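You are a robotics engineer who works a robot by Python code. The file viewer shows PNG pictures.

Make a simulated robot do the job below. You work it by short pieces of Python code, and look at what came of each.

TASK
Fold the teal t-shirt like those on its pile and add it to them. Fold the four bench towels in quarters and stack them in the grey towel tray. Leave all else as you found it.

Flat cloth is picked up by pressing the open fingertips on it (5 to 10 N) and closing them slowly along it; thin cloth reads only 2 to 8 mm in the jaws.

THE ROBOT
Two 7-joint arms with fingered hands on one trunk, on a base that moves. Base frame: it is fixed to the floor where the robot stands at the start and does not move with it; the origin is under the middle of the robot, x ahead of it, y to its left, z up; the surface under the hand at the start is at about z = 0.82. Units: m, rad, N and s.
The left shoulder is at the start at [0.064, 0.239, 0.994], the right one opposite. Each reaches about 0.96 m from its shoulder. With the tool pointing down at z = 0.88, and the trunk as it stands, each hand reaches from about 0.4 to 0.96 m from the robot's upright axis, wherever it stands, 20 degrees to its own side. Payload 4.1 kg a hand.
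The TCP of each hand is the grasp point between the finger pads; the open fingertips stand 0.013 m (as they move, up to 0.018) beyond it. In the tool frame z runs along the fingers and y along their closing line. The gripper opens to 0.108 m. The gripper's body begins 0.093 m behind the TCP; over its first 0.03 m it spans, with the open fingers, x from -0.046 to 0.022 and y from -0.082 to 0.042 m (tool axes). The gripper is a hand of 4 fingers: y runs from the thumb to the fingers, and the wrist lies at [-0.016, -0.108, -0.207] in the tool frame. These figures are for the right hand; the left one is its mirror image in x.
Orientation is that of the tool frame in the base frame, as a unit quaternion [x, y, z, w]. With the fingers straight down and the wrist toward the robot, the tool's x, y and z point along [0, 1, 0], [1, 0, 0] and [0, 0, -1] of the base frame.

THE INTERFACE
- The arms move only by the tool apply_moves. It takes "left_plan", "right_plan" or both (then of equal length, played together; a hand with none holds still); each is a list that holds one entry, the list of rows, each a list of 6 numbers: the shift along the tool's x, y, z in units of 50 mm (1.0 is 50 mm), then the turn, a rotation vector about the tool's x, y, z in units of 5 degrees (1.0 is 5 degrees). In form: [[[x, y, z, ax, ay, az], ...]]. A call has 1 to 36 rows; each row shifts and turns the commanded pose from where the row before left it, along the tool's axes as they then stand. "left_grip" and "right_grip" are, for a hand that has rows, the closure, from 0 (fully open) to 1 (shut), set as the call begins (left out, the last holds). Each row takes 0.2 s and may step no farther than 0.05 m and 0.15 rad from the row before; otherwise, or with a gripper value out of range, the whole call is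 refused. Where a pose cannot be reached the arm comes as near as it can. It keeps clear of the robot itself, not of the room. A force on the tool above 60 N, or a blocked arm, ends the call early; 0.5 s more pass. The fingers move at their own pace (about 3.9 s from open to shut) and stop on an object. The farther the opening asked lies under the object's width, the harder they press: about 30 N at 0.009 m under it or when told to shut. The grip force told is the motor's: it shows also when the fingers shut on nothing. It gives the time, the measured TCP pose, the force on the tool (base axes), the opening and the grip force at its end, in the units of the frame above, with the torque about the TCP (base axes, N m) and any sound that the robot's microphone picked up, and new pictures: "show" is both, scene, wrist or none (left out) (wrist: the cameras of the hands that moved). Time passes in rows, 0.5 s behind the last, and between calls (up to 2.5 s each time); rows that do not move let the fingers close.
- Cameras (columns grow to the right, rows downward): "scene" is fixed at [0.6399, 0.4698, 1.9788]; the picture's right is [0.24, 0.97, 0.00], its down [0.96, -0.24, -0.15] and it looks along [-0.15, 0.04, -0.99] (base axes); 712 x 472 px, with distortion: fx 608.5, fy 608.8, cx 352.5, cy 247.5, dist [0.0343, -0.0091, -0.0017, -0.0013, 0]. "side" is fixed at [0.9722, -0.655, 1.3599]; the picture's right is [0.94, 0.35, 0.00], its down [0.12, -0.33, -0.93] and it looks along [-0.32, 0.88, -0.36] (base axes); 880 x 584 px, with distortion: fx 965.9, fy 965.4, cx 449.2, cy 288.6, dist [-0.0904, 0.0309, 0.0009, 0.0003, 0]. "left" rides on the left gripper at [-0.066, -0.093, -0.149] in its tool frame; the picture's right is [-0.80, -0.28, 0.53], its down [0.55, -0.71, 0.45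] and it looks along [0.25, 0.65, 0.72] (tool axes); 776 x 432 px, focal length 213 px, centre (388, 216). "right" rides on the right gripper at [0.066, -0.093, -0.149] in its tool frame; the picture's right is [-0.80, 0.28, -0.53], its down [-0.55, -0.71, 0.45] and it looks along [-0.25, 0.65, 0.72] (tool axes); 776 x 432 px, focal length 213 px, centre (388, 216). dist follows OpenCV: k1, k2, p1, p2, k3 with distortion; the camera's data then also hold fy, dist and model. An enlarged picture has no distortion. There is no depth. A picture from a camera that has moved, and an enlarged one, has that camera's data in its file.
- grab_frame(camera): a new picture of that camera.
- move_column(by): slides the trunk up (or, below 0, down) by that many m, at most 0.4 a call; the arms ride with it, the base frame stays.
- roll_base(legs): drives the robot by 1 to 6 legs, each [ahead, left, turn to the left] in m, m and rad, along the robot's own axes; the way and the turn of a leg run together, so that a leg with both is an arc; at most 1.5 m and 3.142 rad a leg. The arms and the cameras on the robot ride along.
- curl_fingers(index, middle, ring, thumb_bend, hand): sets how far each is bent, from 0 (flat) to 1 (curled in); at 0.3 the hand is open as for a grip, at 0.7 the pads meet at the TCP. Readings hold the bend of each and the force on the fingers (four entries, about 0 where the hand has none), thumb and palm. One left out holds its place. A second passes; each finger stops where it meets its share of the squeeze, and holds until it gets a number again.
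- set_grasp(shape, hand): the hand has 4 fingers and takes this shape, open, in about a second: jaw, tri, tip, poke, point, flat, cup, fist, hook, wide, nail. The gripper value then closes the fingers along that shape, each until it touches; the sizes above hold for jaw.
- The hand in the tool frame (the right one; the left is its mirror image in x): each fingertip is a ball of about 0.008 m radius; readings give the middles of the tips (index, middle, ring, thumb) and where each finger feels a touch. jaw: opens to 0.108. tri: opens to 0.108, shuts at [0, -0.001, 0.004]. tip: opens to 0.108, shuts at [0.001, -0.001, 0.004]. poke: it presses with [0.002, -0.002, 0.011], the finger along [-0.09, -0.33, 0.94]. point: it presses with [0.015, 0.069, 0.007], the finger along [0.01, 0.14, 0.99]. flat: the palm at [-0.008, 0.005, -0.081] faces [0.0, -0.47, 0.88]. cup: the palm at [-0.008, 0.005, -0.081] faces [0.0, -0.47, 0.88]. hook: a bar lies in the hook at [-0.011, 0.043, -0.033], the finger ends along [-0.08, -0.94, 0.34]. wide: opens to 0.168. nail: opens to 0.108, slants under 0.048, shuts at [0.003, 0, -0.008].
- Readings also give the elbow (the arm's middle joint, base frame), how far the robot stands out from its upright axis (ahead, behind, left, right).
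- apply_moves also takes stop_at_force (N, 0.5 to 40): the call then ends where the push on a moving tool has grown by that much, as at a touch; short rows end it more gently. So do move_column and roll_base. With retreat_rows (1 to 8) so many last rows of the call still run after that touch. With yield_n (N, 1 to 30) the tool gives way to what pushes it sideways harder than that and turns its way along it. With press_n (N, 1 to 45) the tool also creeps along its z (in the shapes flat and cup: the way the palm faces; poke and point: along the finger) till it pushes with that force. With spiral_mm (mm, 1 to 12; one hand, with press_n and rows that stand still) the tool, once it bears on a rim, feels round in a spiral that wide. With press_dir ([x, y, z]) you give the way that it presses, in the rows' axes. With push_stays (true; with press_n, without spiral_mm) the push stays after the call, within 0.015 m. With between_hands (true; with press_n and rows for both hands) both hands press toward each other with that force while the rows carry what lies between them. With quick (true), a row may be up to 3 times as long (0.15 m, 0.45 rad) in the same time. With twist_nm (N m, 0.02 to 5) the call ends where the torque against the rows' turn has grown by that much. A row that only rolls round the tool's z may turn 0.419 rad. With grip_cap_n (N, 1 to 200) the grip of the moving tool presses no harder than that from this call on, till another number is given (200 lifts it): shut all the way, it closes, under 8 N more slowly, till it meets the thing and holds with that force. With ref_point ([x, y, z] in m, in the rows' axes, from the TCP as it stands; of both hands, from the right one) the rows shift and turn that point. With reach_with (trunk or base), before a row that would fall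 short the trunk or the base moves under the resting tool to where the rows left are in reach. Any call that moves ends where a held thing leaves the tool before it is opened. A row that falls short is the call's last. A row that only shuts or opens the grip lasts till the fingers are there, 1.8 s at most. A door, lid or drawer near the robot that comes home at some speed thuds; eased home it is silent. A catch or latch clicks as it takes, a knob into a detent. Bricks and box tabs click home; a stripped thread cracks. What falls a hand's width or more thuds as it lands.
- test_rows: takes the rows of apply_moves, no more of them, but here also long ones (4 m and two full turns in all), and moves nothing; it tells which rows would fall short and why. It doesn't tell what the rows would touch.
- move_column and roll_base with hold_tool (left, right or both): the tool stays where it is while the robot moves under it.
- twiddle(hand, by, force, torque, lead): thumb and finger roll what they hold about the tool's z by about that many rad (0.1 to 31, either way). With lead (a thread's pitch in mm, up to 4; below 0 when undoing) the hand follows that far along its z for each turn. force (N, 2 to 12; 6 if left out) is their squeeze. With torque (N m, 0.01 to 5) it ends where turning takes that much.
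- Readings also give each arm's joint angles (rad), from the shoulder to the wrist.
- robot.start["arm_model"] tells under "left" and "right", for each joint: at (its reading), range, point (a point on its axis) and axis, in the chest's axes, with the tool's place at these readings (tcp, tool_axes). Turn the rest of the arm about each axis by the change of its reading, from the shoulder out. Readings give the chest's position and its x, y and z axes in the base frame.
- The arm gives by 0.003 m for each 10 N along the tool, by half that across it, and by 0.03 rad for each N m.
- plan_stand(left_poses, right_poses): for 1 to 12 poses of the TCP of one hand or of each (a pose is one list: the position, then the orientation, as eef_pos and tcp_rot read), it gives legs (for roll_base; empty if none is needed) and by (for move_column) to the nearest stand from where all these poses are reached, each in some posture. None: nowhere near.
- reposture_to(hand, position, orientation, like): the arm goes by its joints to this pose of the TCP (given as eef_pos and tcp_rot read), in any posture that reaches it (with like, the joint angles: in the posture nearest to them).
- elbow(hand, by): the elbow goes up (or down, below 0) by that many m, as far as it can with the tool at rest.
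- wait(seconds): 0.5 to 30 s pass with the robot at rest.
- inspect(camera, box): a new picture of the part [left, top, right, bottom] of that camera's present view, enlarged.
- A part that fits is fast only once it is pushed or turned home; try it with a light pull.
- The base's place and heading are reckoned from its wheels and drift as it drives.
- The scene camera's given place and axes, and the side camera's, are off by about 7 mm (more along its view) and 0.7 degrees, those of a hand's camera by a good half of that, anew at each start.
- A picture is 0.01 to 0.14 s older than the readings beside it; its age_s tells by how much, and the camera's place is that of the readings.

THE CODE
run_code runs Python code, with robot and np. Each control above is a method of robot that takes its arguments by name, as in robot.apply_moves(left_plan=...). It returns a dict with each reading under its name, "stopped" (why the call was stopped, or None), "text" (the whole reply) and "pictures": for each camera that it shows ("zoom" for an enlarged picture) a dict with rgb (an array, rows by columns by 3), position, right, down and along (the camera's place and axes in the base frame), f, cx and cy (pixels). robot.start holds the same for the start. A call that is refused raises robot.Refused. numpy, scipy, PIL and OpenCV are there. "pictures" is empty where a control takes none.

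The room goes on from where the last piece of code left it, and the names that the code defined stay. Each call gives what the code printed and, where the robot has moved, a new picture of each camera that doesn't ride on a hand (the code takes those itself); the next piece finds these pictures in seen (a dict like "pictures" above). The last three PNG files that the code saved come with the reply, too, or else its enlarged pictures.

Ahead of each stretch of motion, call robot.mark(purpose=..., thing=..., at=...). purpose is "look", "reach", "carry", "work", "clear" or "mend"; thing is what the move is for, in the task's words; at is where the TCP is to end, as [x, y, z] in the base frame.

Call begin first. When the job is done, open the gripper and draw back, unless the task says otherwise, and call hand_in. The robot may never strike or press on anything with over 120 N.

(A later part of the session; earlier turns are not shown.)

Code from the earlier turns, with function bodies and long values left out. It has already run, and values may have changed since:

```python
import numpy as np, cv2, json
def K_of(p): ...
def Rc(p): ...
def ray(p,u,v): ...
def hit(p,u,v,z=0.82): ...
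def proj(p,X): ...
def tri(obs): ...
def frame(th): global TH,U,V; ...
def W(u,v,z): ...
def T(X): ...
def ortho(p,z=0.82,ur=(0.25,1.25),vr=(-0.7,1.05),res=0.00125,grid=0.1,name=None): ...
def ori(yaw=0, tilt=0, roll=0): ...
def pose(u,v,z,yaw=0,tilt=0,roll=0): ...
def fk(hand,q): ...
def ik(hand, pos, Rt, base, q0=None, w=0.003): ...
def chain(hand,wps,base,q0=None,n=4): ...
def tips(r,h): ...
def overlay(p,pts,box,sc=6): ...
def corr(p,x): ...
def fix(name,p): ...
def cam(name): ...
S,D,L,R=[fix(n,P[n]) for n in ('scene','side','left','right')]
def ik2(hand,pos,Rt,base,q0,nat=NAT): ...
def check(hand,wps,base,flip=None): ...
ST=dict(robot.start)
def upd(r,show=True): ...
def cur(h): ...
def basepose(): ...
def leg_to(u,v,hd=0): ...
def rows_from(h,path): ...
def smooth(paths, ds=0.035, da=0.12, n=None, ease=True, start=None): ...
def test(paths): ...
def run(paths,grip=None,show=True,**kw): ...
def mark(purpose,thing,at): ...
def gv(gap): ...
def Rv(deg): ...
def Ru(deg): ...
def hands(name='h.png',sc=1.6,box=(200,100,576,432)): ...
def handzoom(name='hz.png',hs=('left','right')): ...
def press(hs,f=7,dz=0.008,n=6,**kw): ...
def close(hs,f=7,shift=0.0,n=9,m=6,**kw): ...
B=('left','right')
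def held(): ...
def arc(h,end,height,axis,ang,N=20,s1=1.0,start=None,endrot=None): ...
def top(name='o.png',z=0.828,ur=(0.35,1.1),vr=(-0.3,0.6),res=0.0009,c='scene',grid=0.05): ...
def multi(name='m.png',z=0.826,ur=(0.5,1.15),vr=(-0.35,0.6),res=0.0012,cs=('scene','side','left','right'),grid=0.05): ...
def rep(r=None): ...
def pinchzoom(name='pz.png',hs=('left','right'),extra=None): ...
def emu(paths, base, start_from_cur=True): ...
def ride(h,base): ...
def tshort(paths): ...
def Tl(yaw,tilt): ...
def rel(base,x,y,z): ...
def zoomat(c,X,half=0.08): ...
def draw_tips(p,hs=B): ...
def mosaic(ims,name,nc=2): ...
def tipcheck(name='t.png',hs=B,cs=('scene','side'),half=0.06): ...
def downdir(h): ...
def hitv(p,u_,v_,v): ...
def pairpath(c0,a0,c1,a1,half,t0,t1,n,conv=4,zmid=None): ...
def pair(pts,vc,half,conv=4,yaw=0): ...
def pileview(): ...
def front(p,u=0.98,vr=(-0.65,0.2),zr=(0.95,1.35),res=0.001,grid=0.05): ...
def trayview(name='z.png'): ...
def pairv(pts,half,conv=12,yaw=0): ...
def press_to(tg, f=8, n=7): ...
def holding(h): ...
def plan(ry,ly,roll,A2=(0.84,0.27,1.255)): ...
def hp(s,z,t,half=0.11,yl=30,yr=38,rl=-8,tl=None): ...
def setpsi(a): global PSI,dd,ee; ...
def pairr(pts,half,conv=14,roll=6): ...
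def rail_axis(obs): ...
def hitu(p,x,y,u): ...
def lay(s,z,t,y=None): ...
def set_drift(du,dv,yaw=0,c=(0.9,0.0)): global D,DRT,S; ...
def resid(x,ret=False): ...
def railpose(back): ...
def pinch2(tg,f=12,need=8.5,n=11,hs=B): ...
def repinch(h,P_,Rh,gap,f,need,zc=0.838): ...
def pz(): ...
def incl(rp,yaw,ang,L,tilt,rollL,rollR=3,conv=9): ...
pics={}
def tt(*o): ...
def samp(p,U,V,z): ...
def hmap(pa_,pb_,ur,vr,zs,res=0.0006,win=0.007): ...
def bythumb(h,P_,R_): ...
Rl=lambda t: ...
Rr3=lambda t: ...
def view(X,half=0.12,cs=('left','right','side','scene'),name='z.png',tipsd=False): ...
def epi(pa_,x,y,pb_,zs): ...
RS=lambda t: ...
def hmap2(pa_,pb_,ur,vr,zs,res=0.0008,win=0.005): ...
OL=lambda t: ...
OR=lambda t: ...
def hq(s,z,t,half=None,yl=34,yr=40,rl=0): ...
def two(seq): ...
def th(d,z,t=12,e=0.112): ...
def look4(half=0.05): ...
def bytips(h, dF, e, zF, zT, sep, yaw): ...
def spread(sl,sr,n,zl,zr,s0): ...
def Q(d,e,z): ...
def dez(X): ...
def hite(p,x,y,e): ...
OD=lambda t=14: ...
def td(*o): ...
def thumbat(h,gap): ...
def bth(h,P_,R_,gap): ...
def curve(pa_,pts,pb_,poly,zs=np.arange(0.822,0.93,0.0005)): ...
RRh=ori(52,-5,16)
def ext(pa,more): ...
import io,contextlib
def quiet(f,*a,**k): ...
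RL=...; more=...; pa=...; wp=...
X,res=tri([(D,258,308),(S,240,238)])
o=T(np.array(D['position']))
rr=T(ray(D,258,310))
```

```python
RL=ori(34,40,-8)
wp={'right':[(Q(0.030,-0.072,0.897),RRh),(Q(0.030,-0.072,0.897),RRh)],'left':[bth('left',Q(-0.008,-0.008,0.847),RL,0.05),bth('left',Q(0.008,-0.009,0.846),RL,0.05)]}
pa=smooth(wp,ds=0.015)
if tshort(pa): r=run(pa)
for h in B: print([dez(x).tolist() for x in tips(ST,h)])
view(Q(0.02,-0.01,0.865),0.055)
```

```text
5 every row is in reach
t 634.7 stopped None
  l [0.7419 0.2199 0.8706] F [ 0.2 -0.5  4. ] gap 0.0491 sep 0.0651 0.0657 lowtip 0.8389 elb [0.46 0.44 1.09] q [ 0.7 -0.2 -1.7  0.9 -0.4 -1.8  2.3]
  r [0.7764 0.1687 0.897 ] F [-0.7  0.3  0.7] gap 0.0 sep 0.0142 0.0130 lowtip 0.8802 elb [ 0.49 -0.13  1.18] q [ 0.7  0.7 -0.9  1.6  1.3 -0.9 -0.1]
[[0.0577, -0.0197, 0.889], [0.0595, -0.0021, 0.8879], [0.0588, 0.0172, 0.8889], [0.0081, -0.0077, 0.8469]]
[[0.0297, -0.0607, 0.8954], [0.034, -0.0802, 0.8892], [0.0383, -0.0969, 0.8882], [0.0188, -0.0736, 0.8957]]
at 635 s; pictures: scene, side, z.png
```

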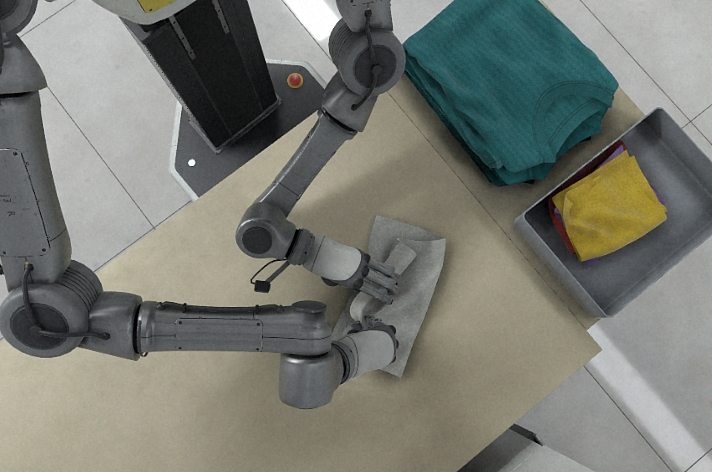

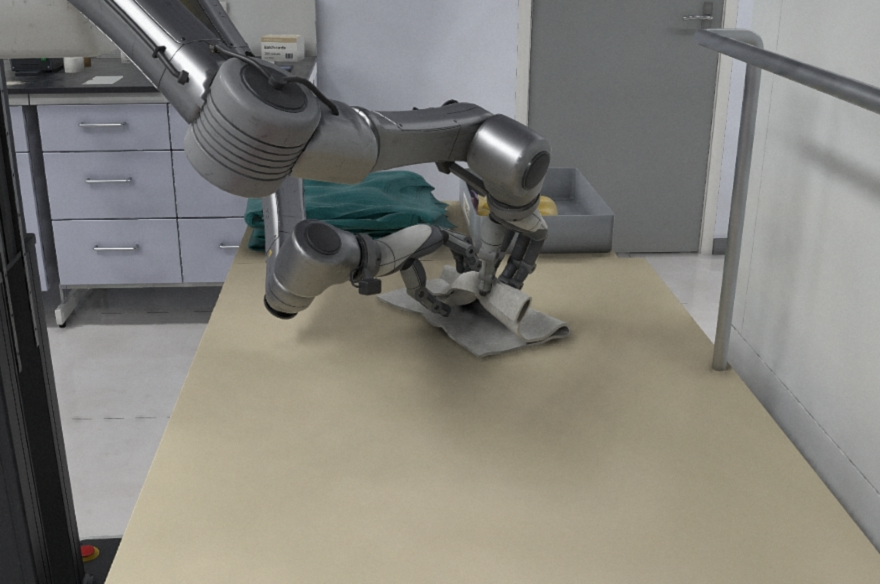

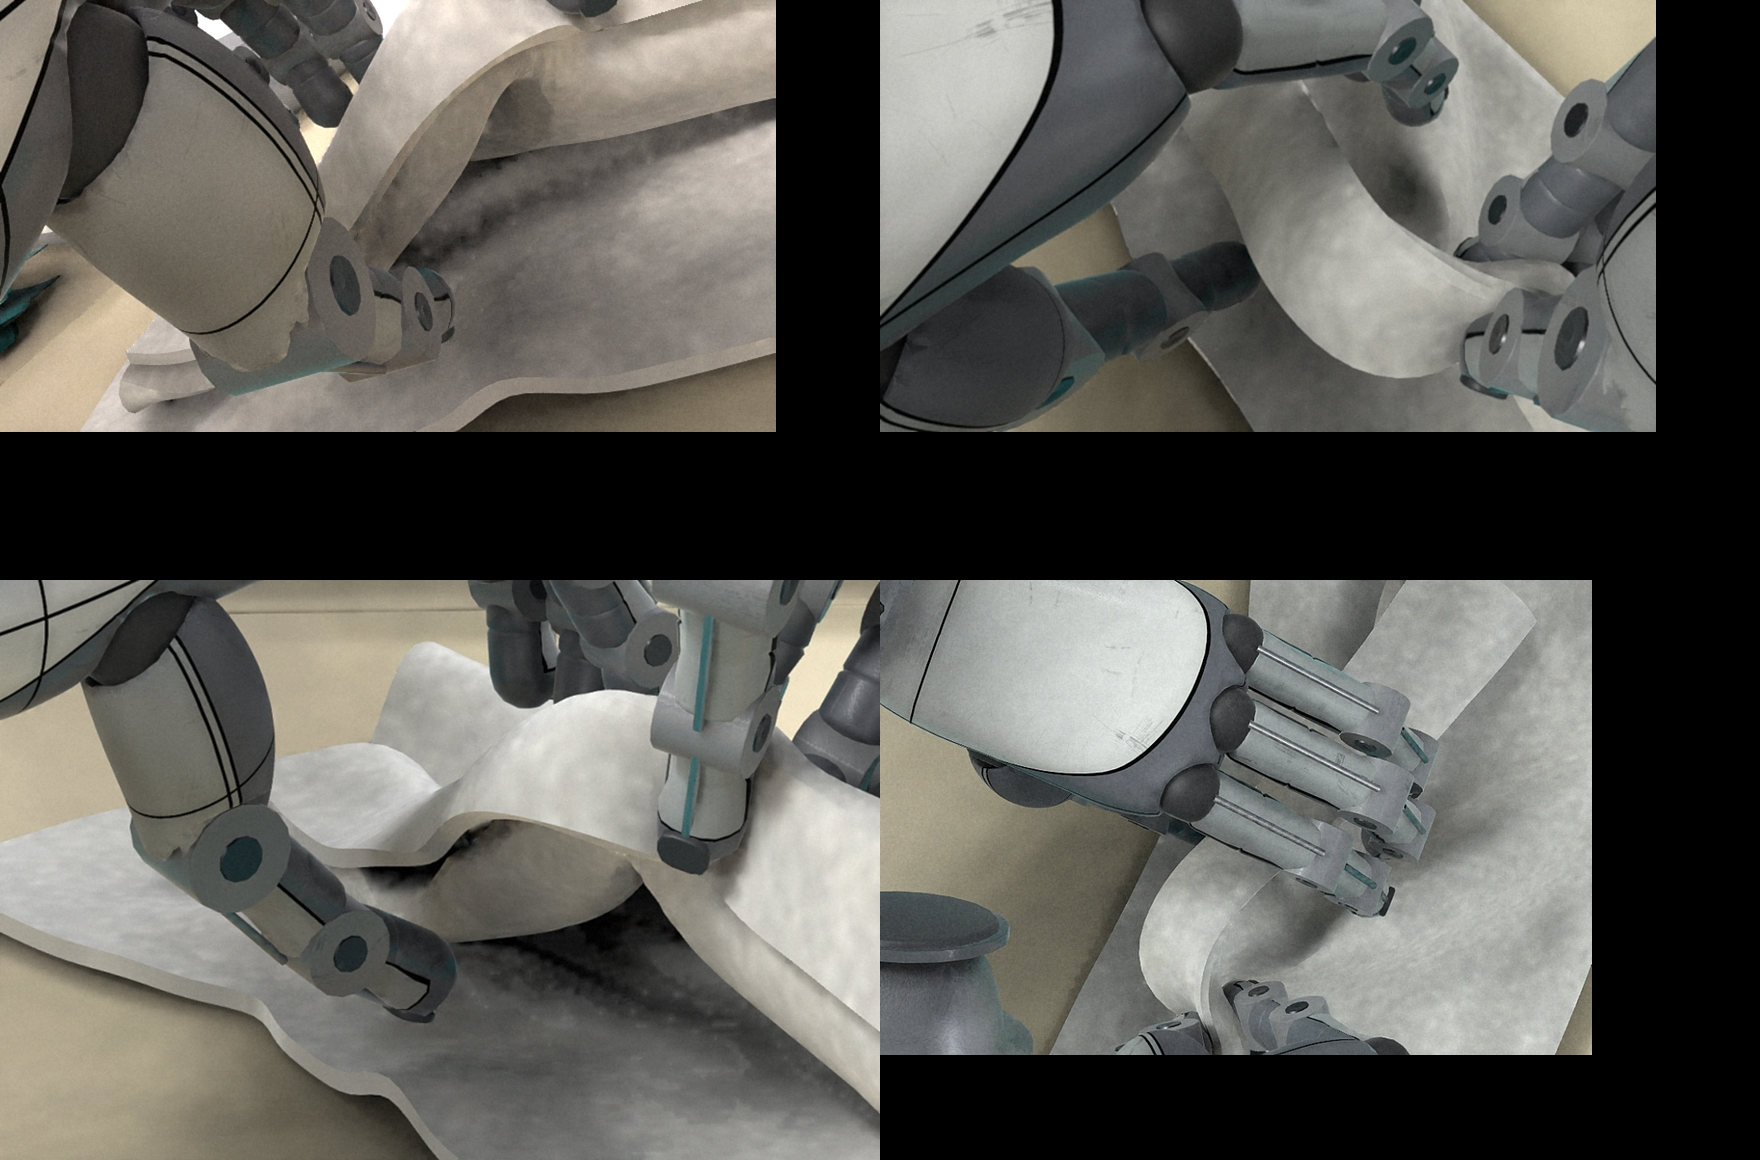

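```python
l_,r_,s_,c_=pics['left'],pics['right'],pics['side'],pics['scene']
ZS=np.arange(0.83,0.96,0.0005)
lp=np.array([(358,228),(390,175),(430,125),(470,80),(510,52),(560,35),(600,30)])
print('hem side/left');curve(s_,[(400,285),(435,280),(460,252),(500,238),(560,243),(620,265)],l_,lp,zs=ZS)
rpp=np.array([(1185,130),(1215,175),(1240,230),(1270,300),(1315,355),(1370,375),(1440,375)])-[880,0]
print('hem right/left');curve(r_,rpp[1:6],l_,lp,zs=ZS)
scp=np.array([(1380,612),(1345,665),(1200,840),(1160,880),(1141,920),(1140,960),(1155,995),(1175,1012)])-[880,580]
print('hem left/scene');curve(l_,lp[:6],c_,scp,zs=ZS)
lv=np.array([(392,265),(430,215),(470,160),(495,105),(510,80)])
print('valley silhouette');curve(s_,[(460,360),(520,356),(580,342),(620,320)],l_,lv,zs=ZS)
rp=np.array([(1535,622),(1440,735),(1285,872),(1240,905),(1215,945),(1208,1000)])-[880,580]
print('ridge');curve(r_,[(1310-880,105),(1345-880,160),(1385-880,210),(1440-880,250)],c_,rp,zs=ZS)
```

```text
hem side/left
(400, 285) [0.0135, -0.004, 0.866] 13.6
(435, 280) [0.0256, -0.0004, 0.863] 5.0
(460, 252) [0.0194, -0.0145, 0.8745] 0.4
(500, 238) [0.0128, -0.0333, 0.8845] 0.1
(560, 243) [0.0314, -0.0297, 0.878] 0.1
(620, 265) [0.0696, -0.0054, 0.857] 0.2
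hem right/left
(np.int64(335), np.int64(175)) [0.0174, 0.0056, 0.87] 34.7
(np.int64(360), np.int64(230)) [0.0098, -0.0104, 0.874] 0.5
(np.int64(390), np.int64(300)) [-0.0018, -0.0308, 0.8875] 0.2
(np.int64(435), np.int64(355)) [-0.0062, -0.0469, 0.8945] 0.0
(np.int64(490), np.int64(375)) [-0.0019, -0.0575, 0.8935] 0.8
hem left/scene
(np.int64(358), np.int64(228)) [0.0178, -0.0025, 0.8675] 0.3
(np.int64(390), np.int64(175)) [0.0116, -0.0175, 0.878] 0.6
(np.int64(430), np.int64(125)) [0.0043, -0.0324, 0.8865] 1.8
(np.int64(470), np.int64(80)) [0.0013, -0.0447, 0.892] 2.3
(np.int64(510), np.int64(52)) [0.0022, -0.0546, 0.893] 2.0
(np.int64(560), np.int64(35)) [0.0078, -0.0655, 0.8895] 0.9
valley silhouette
(460, 360) [0.0326, -0.0001, 0.8445] 10.8
(520, 356) [0.0498, 0.0015, 0.8405] 0.3
(580, 342) [0.0504, -0.0152, 0.8485] 0.4
(620, 320) [0.0445, -0.0329, 0.86] 0.6
ridge
(430, 105) [0.0604, 0.0141, 0.846] 0.0
(465, 160) [0.0439, -0.0121, 0.8665] 0.0
(505, 210) [0.0278, -0.0355, 0.893] 0.2
(560, 250) [0.0236, -0.0523, 0.904] 0.4
at 635 s; pictures: none, as the robot has not moved
```

```python
mark('mend','white towel',Q(0.04,-0.014,0.88))
tp=[(0.015,-0.011,0.853),(0.022,-0.013,0.861),(0.028,-0.014,0.868),(0.032,-0.014,0.872),(0.034,-0.014,0.874)]+[(0.034,-0.014,0.875)]*6
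path=[bth('left',Q(*p),RL,max(0.002,0.05-0.0056*(i+1))) for i,p in enumerate(tp)]
if tshort({'left':path}): r=run({'left':path},grip={'left':1.0})
for h in B: print([dez(x).tolist() for x in tips(ST,h)])
view(Q(0.03,-0.02,0.875),0.07)
```

```text
11 every row is in reach
t 637.4 stopped None
  l [0.75   0.2217 0.8829] F [ 0.3 -1.   2.8] gap 0.0 sep 0.0161 0.0166 lowtip 0.8628 elb [0.47 0.44 1.1 ] q [ 0.7 -0.1 -1.7  0.9 -0.4 -1.8  2.3]
  r [0.7765 0.1686 0.897 ] F [-0.7  0.3  0.6] gap 0.0 sep 0.0142 0.0130 lowtip 0.8802 elb [ 0.49 -0.13  1.18] q [ 0.7  0.7 -0.9  1.6  1.3 -0.9 -0.1]
[[0.0438, -0.0224, 0.8815], [0.0459, -0.0058, 0.8802], [0.044, 0.0142, 0.8817], [0.0319, -0.0139, 0.8708]]
[[0.0298, -0.0607, 0.8954], [0.034, -0.0803, 0.8892], [0.0384, -0.097, 0.8882], [0.0189, -0.0737, 0.8957]]
at 638 s; pictures: scene, side, z.png
```

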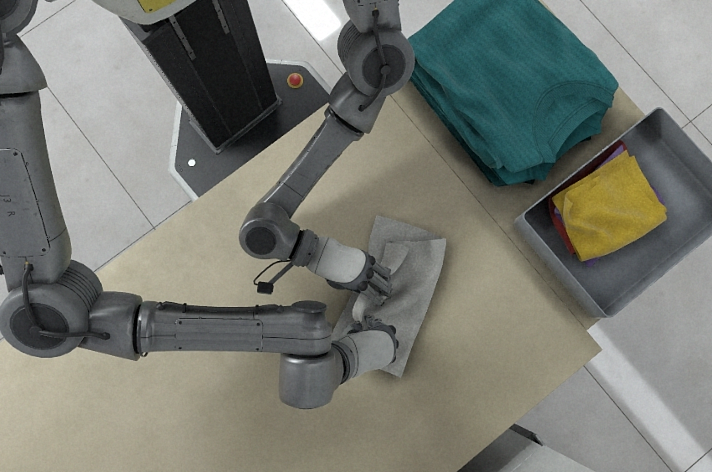

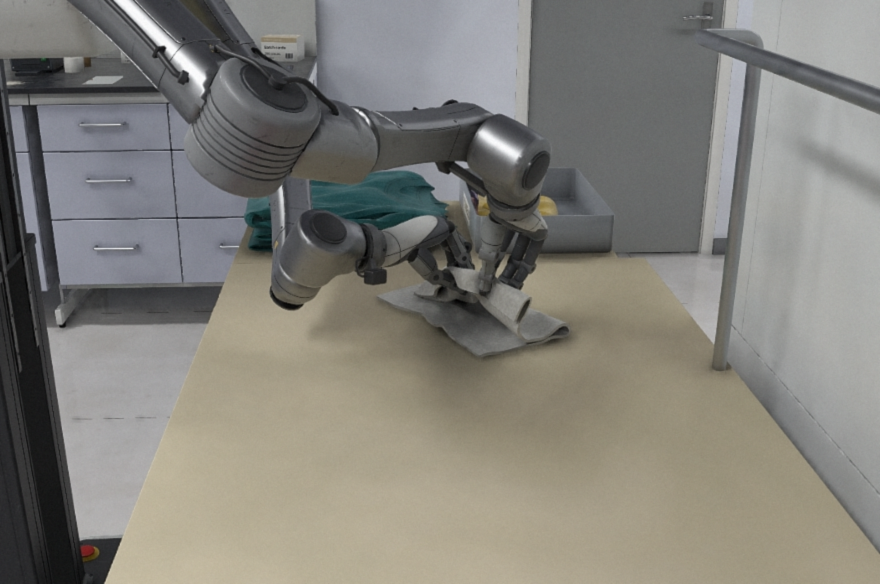

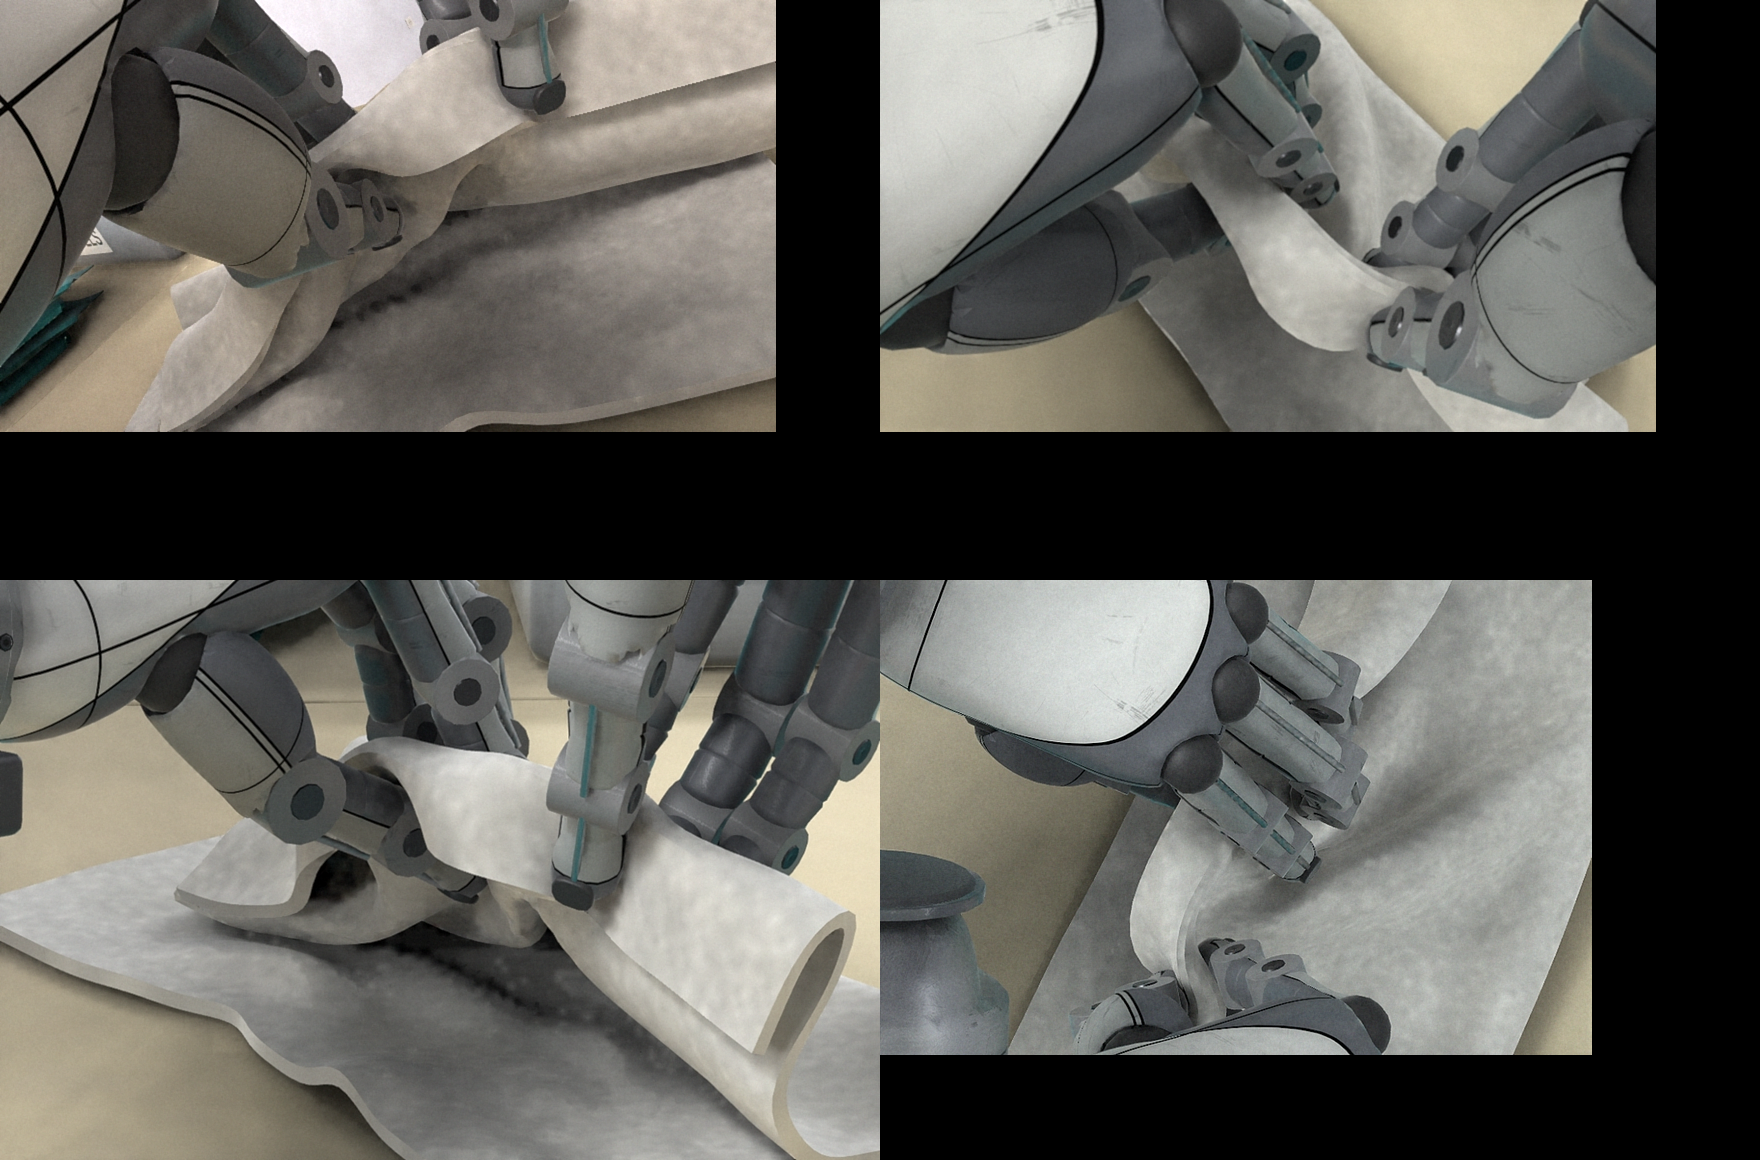

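```python
mark('mend','white towel',Q(0.01,-0.1,0.885))
cl,cr=cur('left'),cur('right')
RL=ori(14,40,-12);RR=ori(58,36,6)
wp={'right':[(cr[0]+[0,0,0.001],cr[1]),(Q(0.026,-0.082,0.908),ori(55,8,14)),(Q(0.016,-0.10,0.905),ori(57,24,10)),bth('right',Q(-0.018,-0.118,0.865),RR,0.055)],
    'left':[(cl[0]+[0,0,0.001],ori(30,40,-8)),(Q(0.032,-0.008,0.892),ori(23,40,-10)),(Q(0.032,-0.003,0.90),ori(17,40,-11)),(Q(0.032,0.0,0.905),RL)]}
pa=smooth(wp,ds=0.02,da=0.1)
pa={h:[cur(h)]*2+pa[h] for h in pa}
if tshort(pa): r=run(pa,grip={'right':gv(0.055)})
for h in B: print([dez(x).tolist() for x in tips(ST,h)])
view(Q(0.03,-0.06,0.875),0.09)
```

```text
12 every row is in reach
t 641.9 stopped None
  l [0.7366 0.2295 0.9049] F [ 0.4 -0.6  2.2] gap 0.0 sep 0.0131 0.0135 lowtip 0.8883 elb [0.51 0.55 1.11] q [ 0.8  0.2 -1.8  1.4 -0.5 -1.6  2.3]
  r [0.775  0.1271 0.8882] F [2.8 1.5 2.3] gap 0.0549 sep 0.0720 0.0701 lowtip 0.8560 elb [ 0.38 -0.14  1.1 ] q [ 0.3  0.7 -0.4  1.5  2.  -0.8 -1.3]
[[0.0329, -0.0118, 0.9055], [0.0422, 0.005, 0.9027], [0.0446, 0.0244, 0.9002], [0.0272, -0.0001, 0.8963]]
[[0.0299, -0.0849, 0.9068], [0.0377, -0.1015, 0.9029], [0.0453, -0.1193, 0.9078], [-0.0185, -0.1188, 0.864]]
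at 642 s; pictures: scene, side, z.png
```

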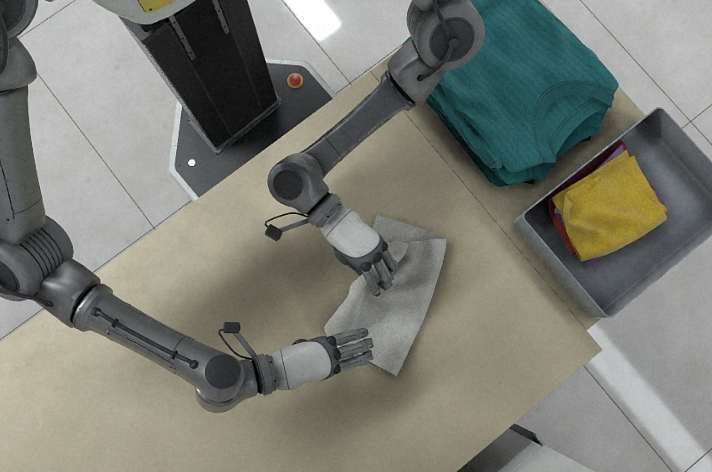

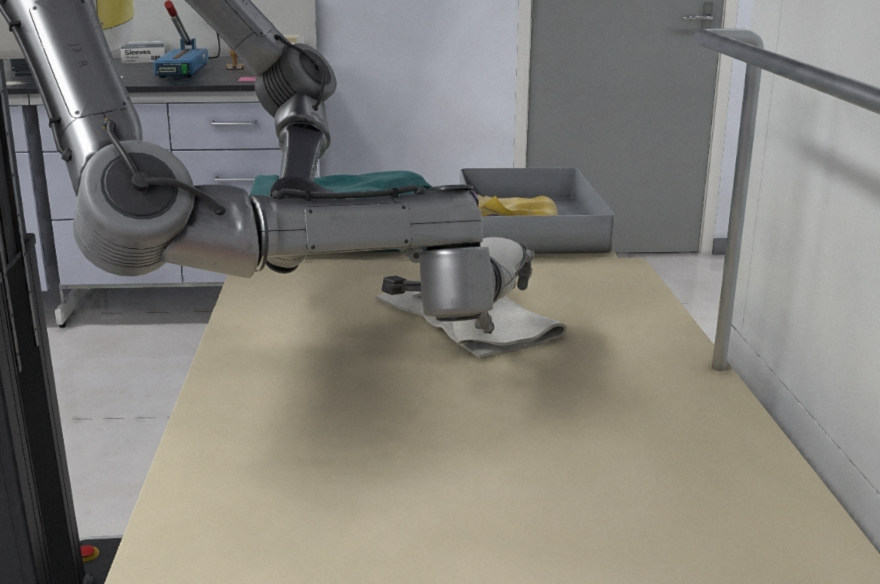

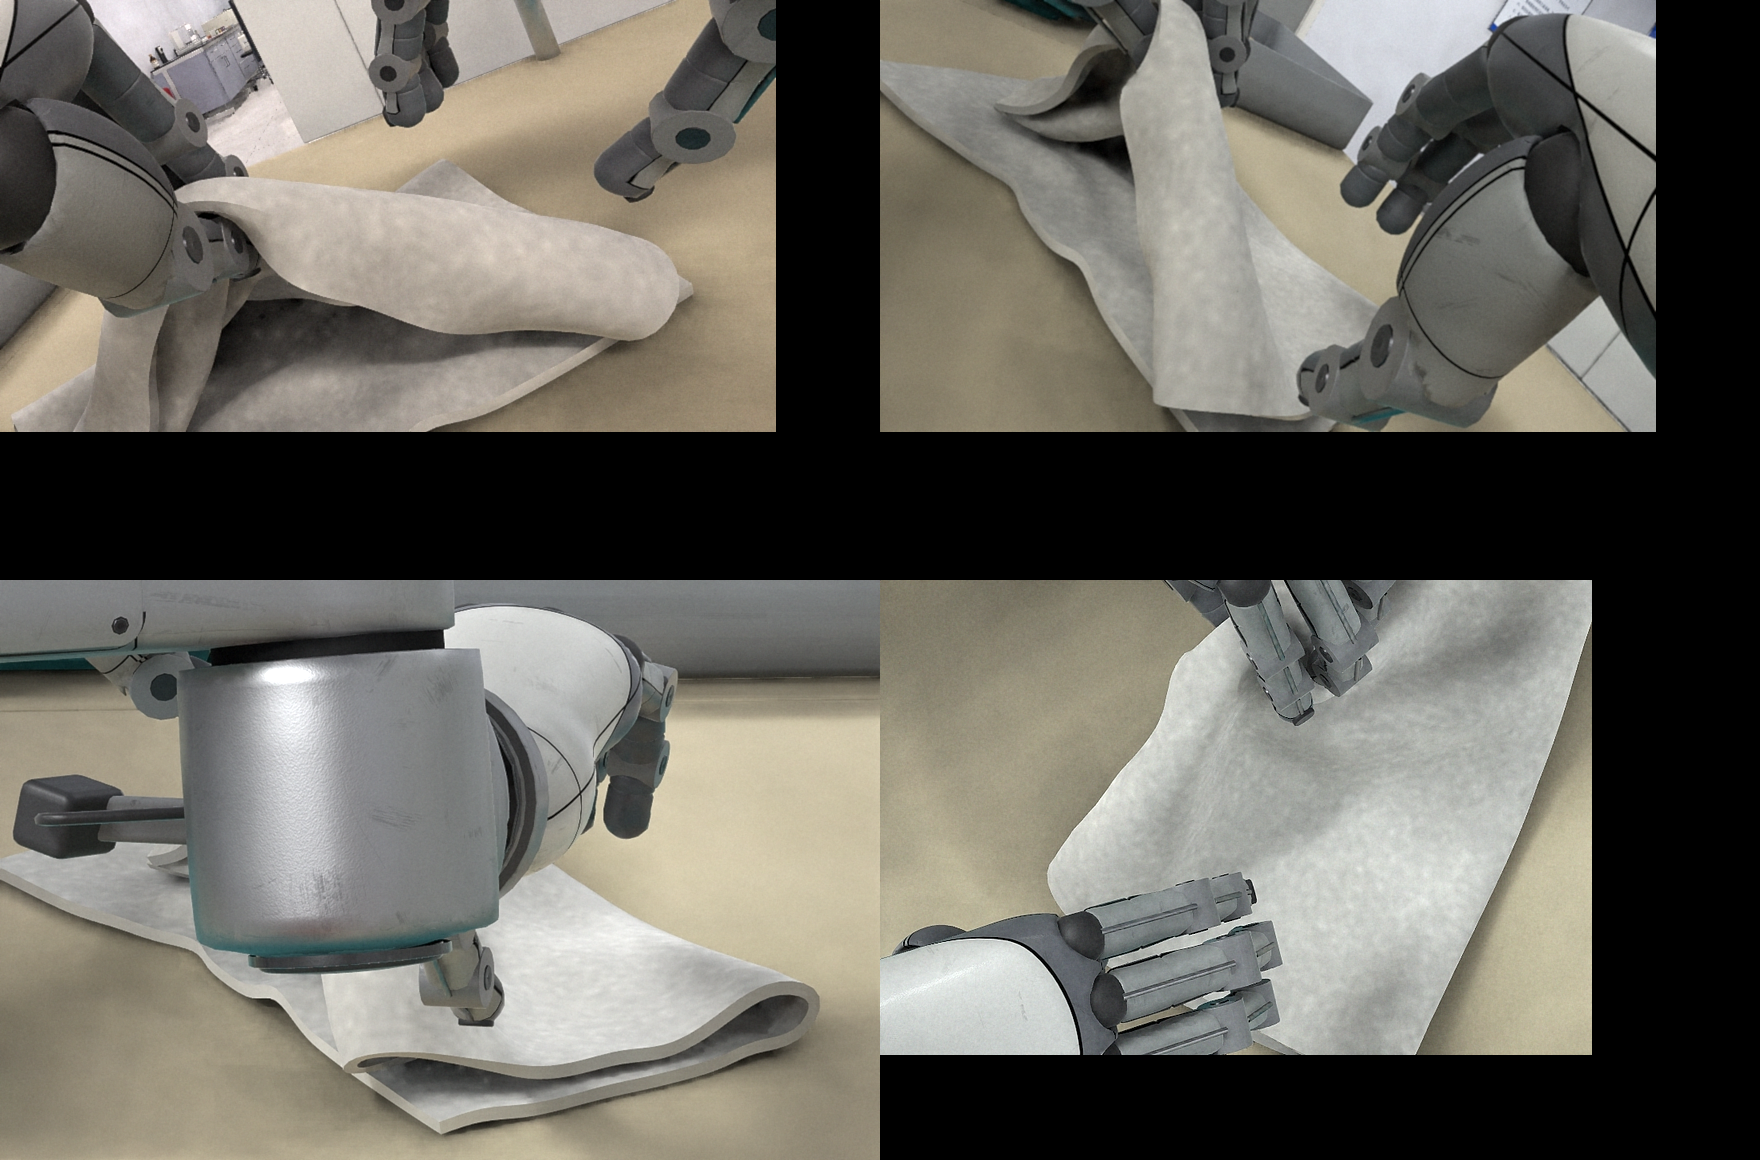

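```python
mark('mend','white towel',Q(0.10,0.0,0.96))
RL=ori(24,6,-14);RR=ori(50,45,6)
wp={'left':[(Q(0.036,0.0,0.908),ori(15,36,-12)),(Q(0.065,0.0,0.94),ori(20,20,-13)),(Q(0.108,0.0,0.963),RL)],
    'right':[bth('right',Q(-0.05,-0.125,0.885),ori(56,38,6),0.055),bth('right',Q(-0.035,-0.11,0.905),ori(53,42,6),0.055),bth('right',Q(0.01,-0.08,0.92),RR,0.055)]}
pa=smooth(wp,ds=0.025,da=0.1)
if tshort(pa): r=run(pa)
for h in B: print([dez(x).tolist() for x in tips(ST,h)])
view(Q(0.08,-0.04,0.92),0.1)
```

```text
9 every row is in reach
t 644.2 stopped None
  l [0.7995 0.2721 0.9639] F [0.1 1.2 1.6] gap 0.0 sep 0.0131 0.0135 lowtip 0.9490 elb [0.55 0.61 1.16] q [ 0.9  0.3 -1.4  1.7  0.1 -1.5  2. ]
  r [0.7763 0.1709 0.948 ] F [-1.7 -0.1  0.2] gap 0.0549 sep 0.0720 0.0701 lowtip 0.9120 elb [ 0.35 -0.15  1.1 ] q [ 0.2  0.7 -0.5  1.7  1.9 -0.5 -1.2]
[[0.1102, -0.0121, 0.962], [0.1147, 0.0062, 0.9573], [0.1133, 0.0258, 0.957], [0.0993, -0.0009, 0.9593]]
[[0.0557, -0.0541, 0.9709], [0.0615, -0.0715, 0.9671], [0.0658, -0.0904, 0.9719], [0.0095, -0.0788, 0.92]]
at 646 s; pictures: scene, side, z.png
```

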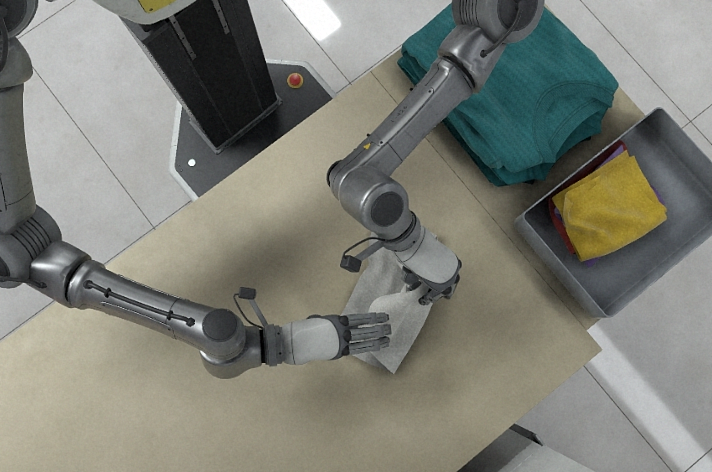

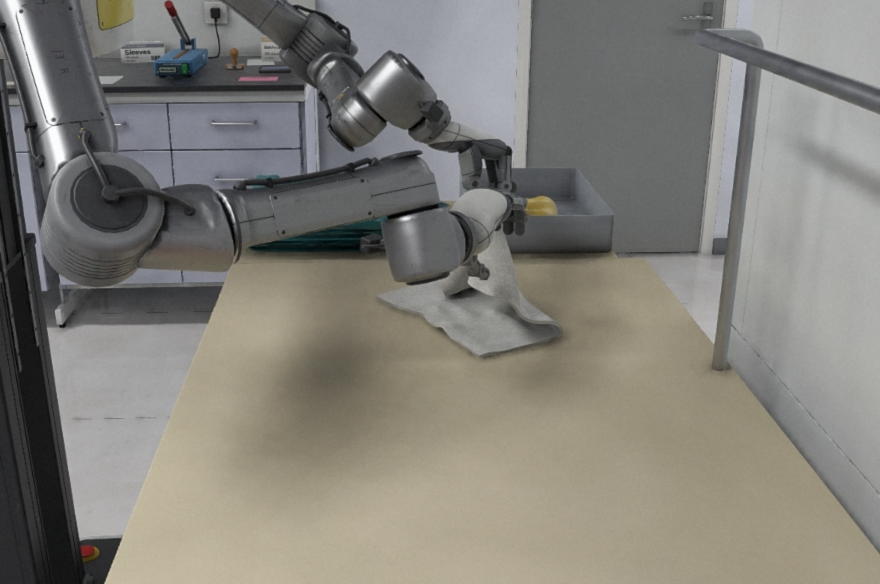

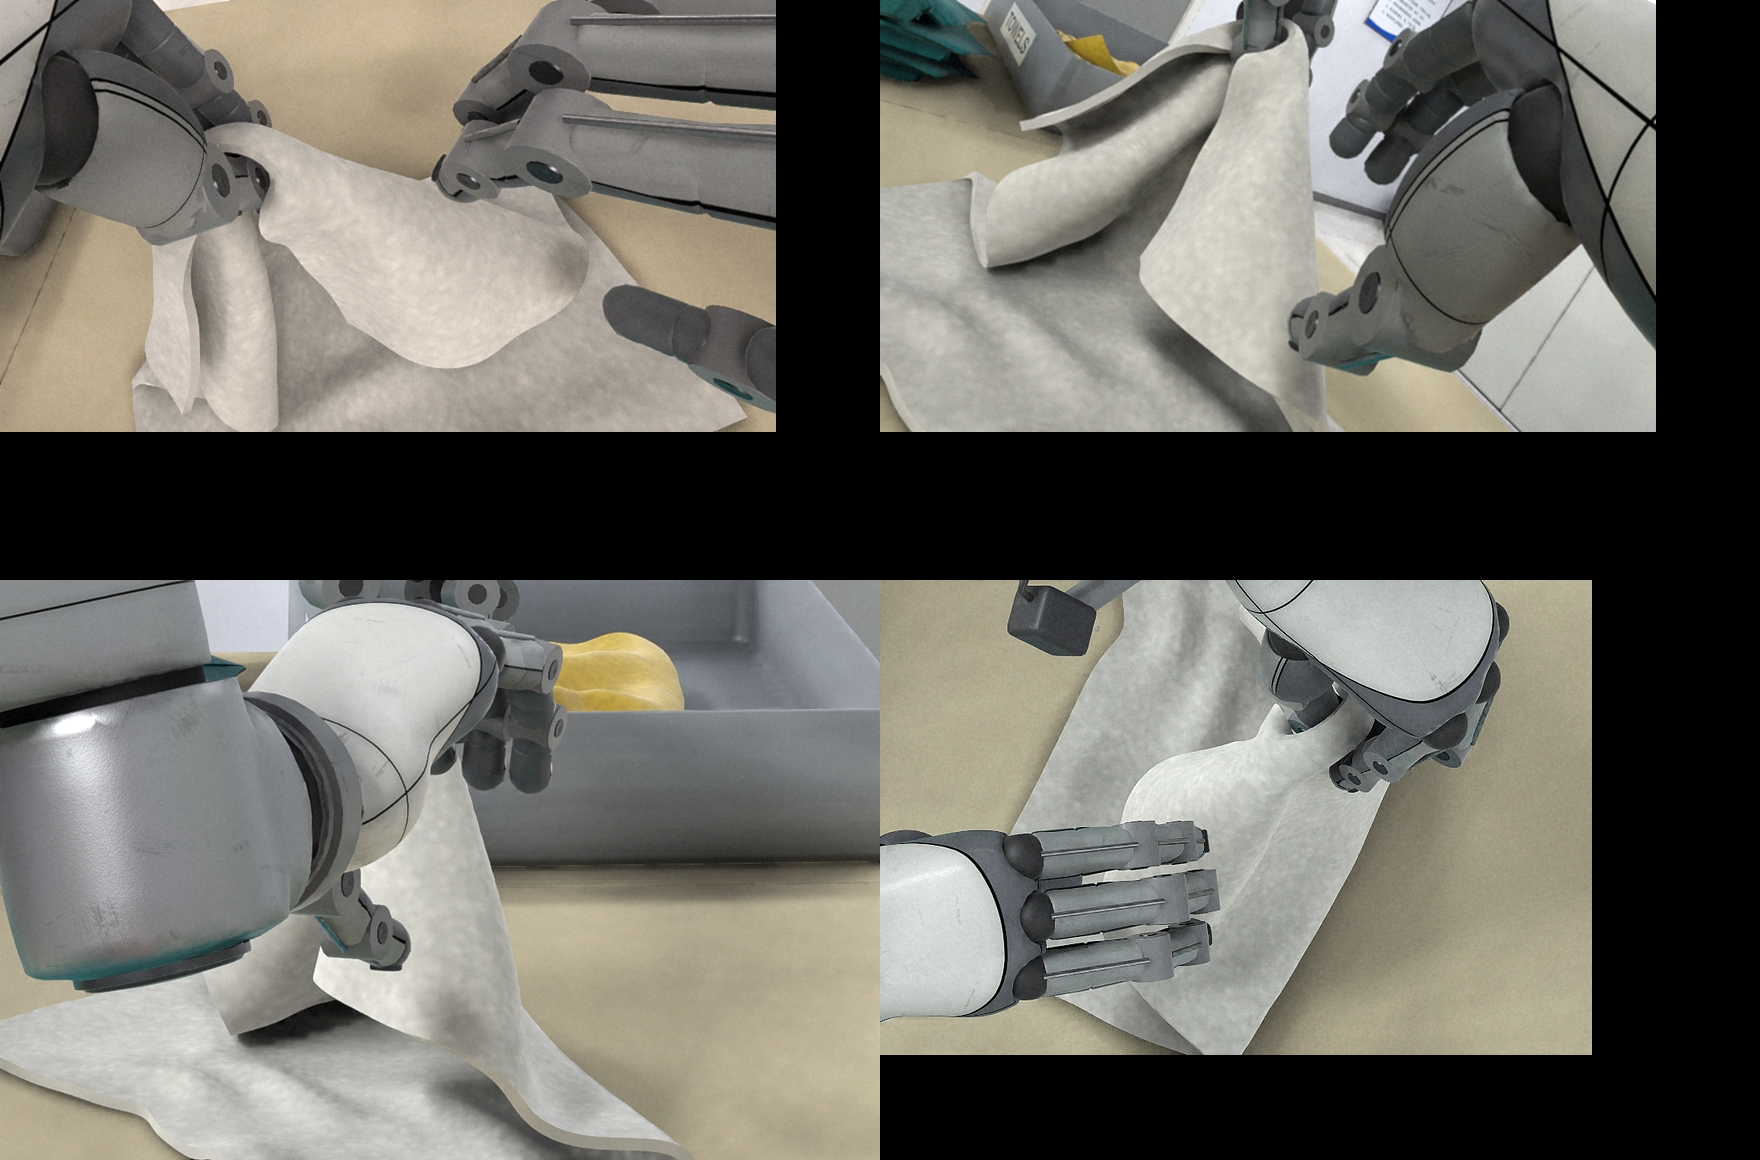

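```python
l_,r_,s_,c_=pics['left'],pics['right'],pics['side'],pics['scene']
ZS=np.arange(0.825,0.99,0.0005)
td((r_,1141-880,265),(s_,315,400))
td((r_,1141-880,265),(l_,440,367))
td((s_,315,400),(l_,440,367))
lp=np.array([(262,232),(295,260),(335,310),(380,345),(420,365),(470,365),(520,330),(570,300),(588,260)])
print('ridge');curve(r_,[(1237-880,65),(1215-880,130),(1185-880,180),(1155-880,235),(1141-880,265)],l_,lp,zs=ZS)
sp=np.array([(315,402),(360,425),(420,455),(480,485),(510,520),(560,560),(680,570)])
print('side edge');curve(r_,[(1145-880,290),(1200-880,345),(1260-880,385),(1290-880,425)],s_,sp,zs=ZS)
print('left corner');td((r_,1022-880,125),(l_,186,413))
print('left valley');td((r_,988-880,262),(s_,236,452))
view(Q(0.05,-0.04,0.90),0.06)
```

```text
[ 0.053  -0.0077  0.8795] [0.0022 0.0022]
[ 0.0316 -0.0185  0.8946] [0.0037 0.0037]
[ 0.0356 -0.0236  0.8857] [0.0015 0.0015]
ridge
(357, 65) [0.0261, -0.0102, 0.9765] 0.5
(335, 130) [0.0271, -0.0147, 0.9525] 1.8
(305, 180) [0.0795, 0.0024, 0.9135] 0.1
(275, 235) [0.0812, 0.0021, 0.883] 0.1
(261, 265) [0.0513, -0.0085, 0.883] 0.0
side edge
(265, 290) [0.0918, -0.004, 0.852] 0.0
(320, 345) [0.1143, -0.0385, 0.831] 0.1
(380, 385) [0.0738, -0.0759, 0.8555] 0.2
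(410, 425) [0.096, -0.0986, 0.834] 0.0
left corner
[0.0698 0.0776 0.8971] [0.0009 0.0009]
left valley
[0.0788 0.0657 0.8283] [0.0011 0.0011]
at 646 s; pictures: z.png
```

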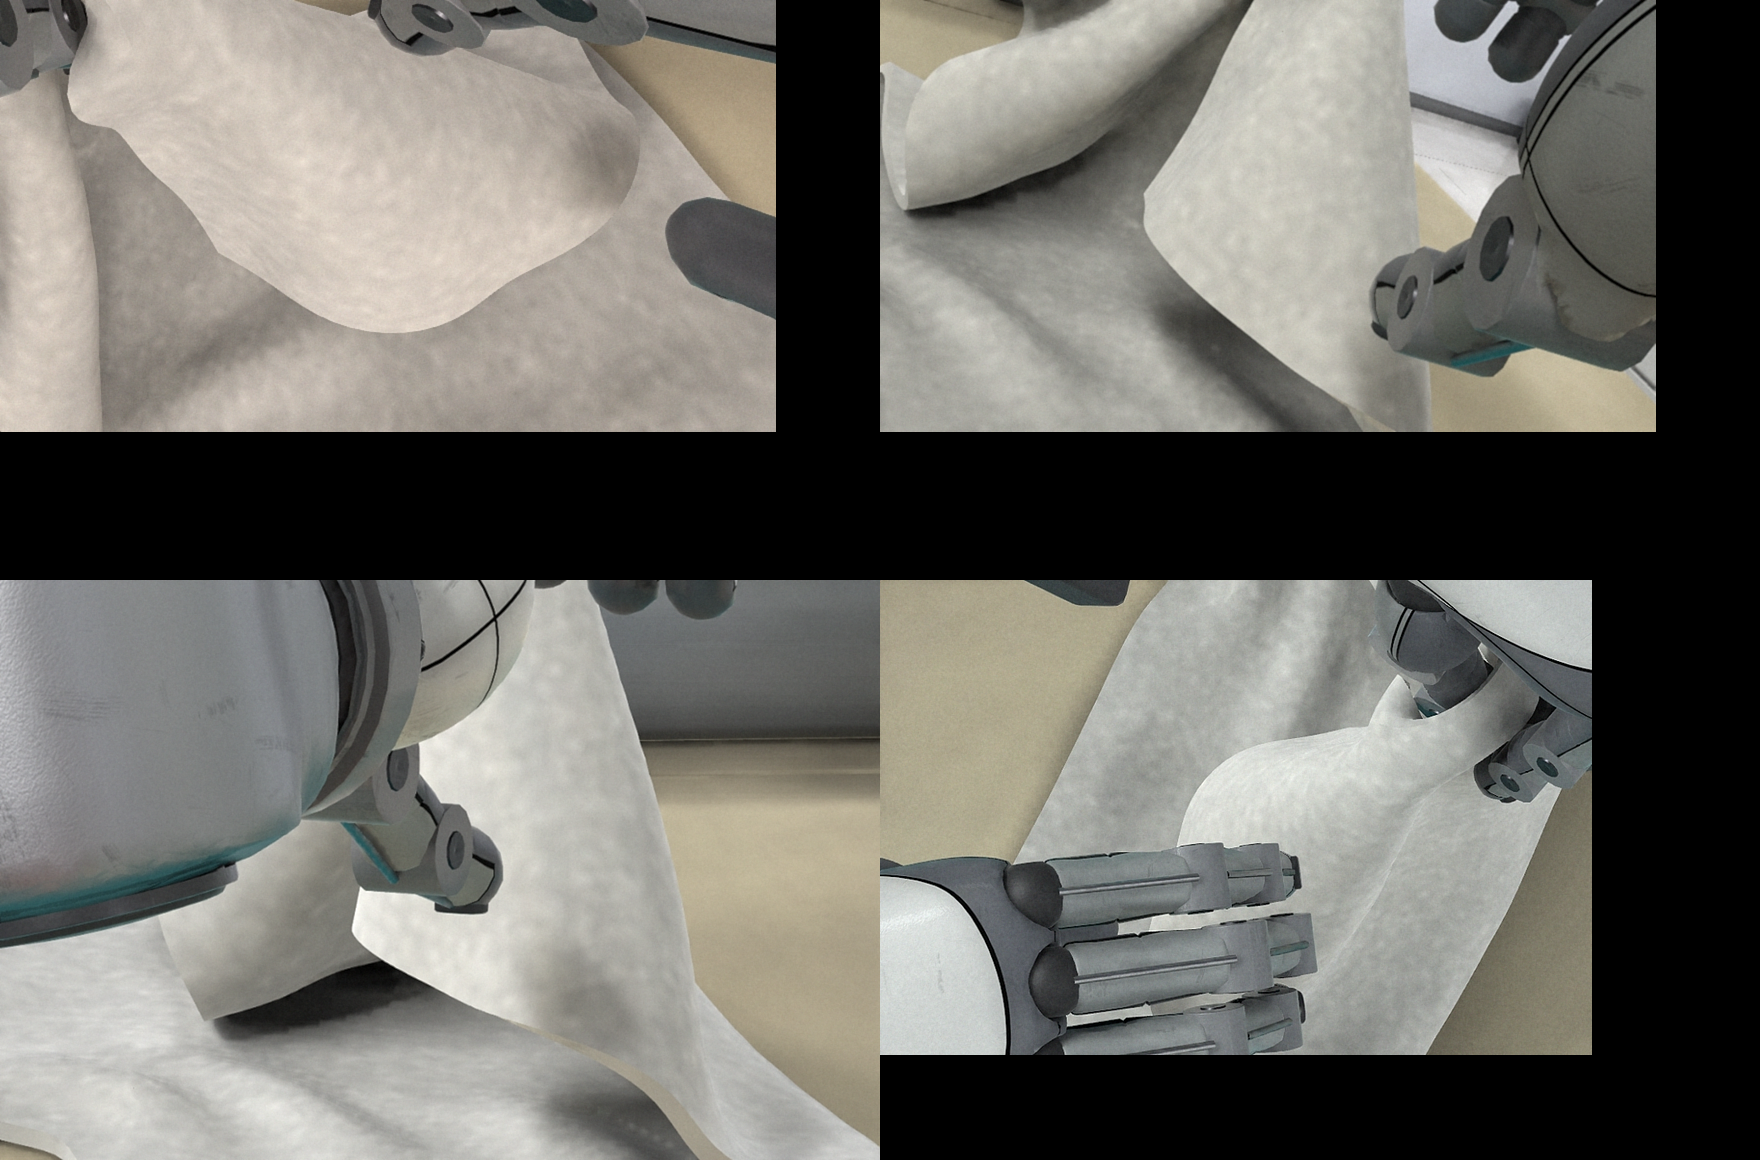

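```python
def tseq(wp,**k):
    pa=smooth(wp,ds=k.get('ds',0.05),da=k.get('da',0.2),ease=False)
    v,t=quiet(tshort,pa);return v,t[:420]
for RRg,RL2,RL3,RR3 in [(ori(58,48,-20),ori(20,0,0),ori(15,5,0),ori(50,38,0)),(ori(50,50,-20),ori(10,-5,0),ori(5,0,0),ori(45,42,0)),(ori(45,50,-20),ori(20,-10,10),ori(10,-10,10),ori(40,45,0))]:
    cl=cur('left')
    wp={'right':[bth('right',Q(-0.02,0.0,0.91),ori(52,48,-10),0.045),bth('right',Q(0.04,0.05,0.90),RRg,0.045),bth('right',Q(0.09,0.06,0.915),RRg,0.0),(Q(0.09,0.10,0.94),RR3),(Q(0.09,0.10,0.94),RR3),(Q(0.03,0.105,0.85),RR3),(Q(-0.02,0.105,0.85),RR3)],
        'left':[cl,cl,cl,(Q(0.108,-0.01,0.963),RL2),(Q(0.10,-0.11,0.955),RL2),(Q(0.03,-0.105,0.84),RL3),(Q(-0.02,-0.105,0.845),RL3)]}
    print(tseq(wp))
```

```text
(True, '13 every row is in reach\n')
(True, '13 every row is in reach\n')
(False, "14 left hand would fall short: row 12, 13, 14 (row 12: the arm would meet the robot's body; short by 0.058 m and 0.07 rad; the last pose is in reach with the trunk moved by -0.1 m; with reach_with the robot looks for a place from which the rows are in reach)\n")
at 646 s; pictures: scene, side
```

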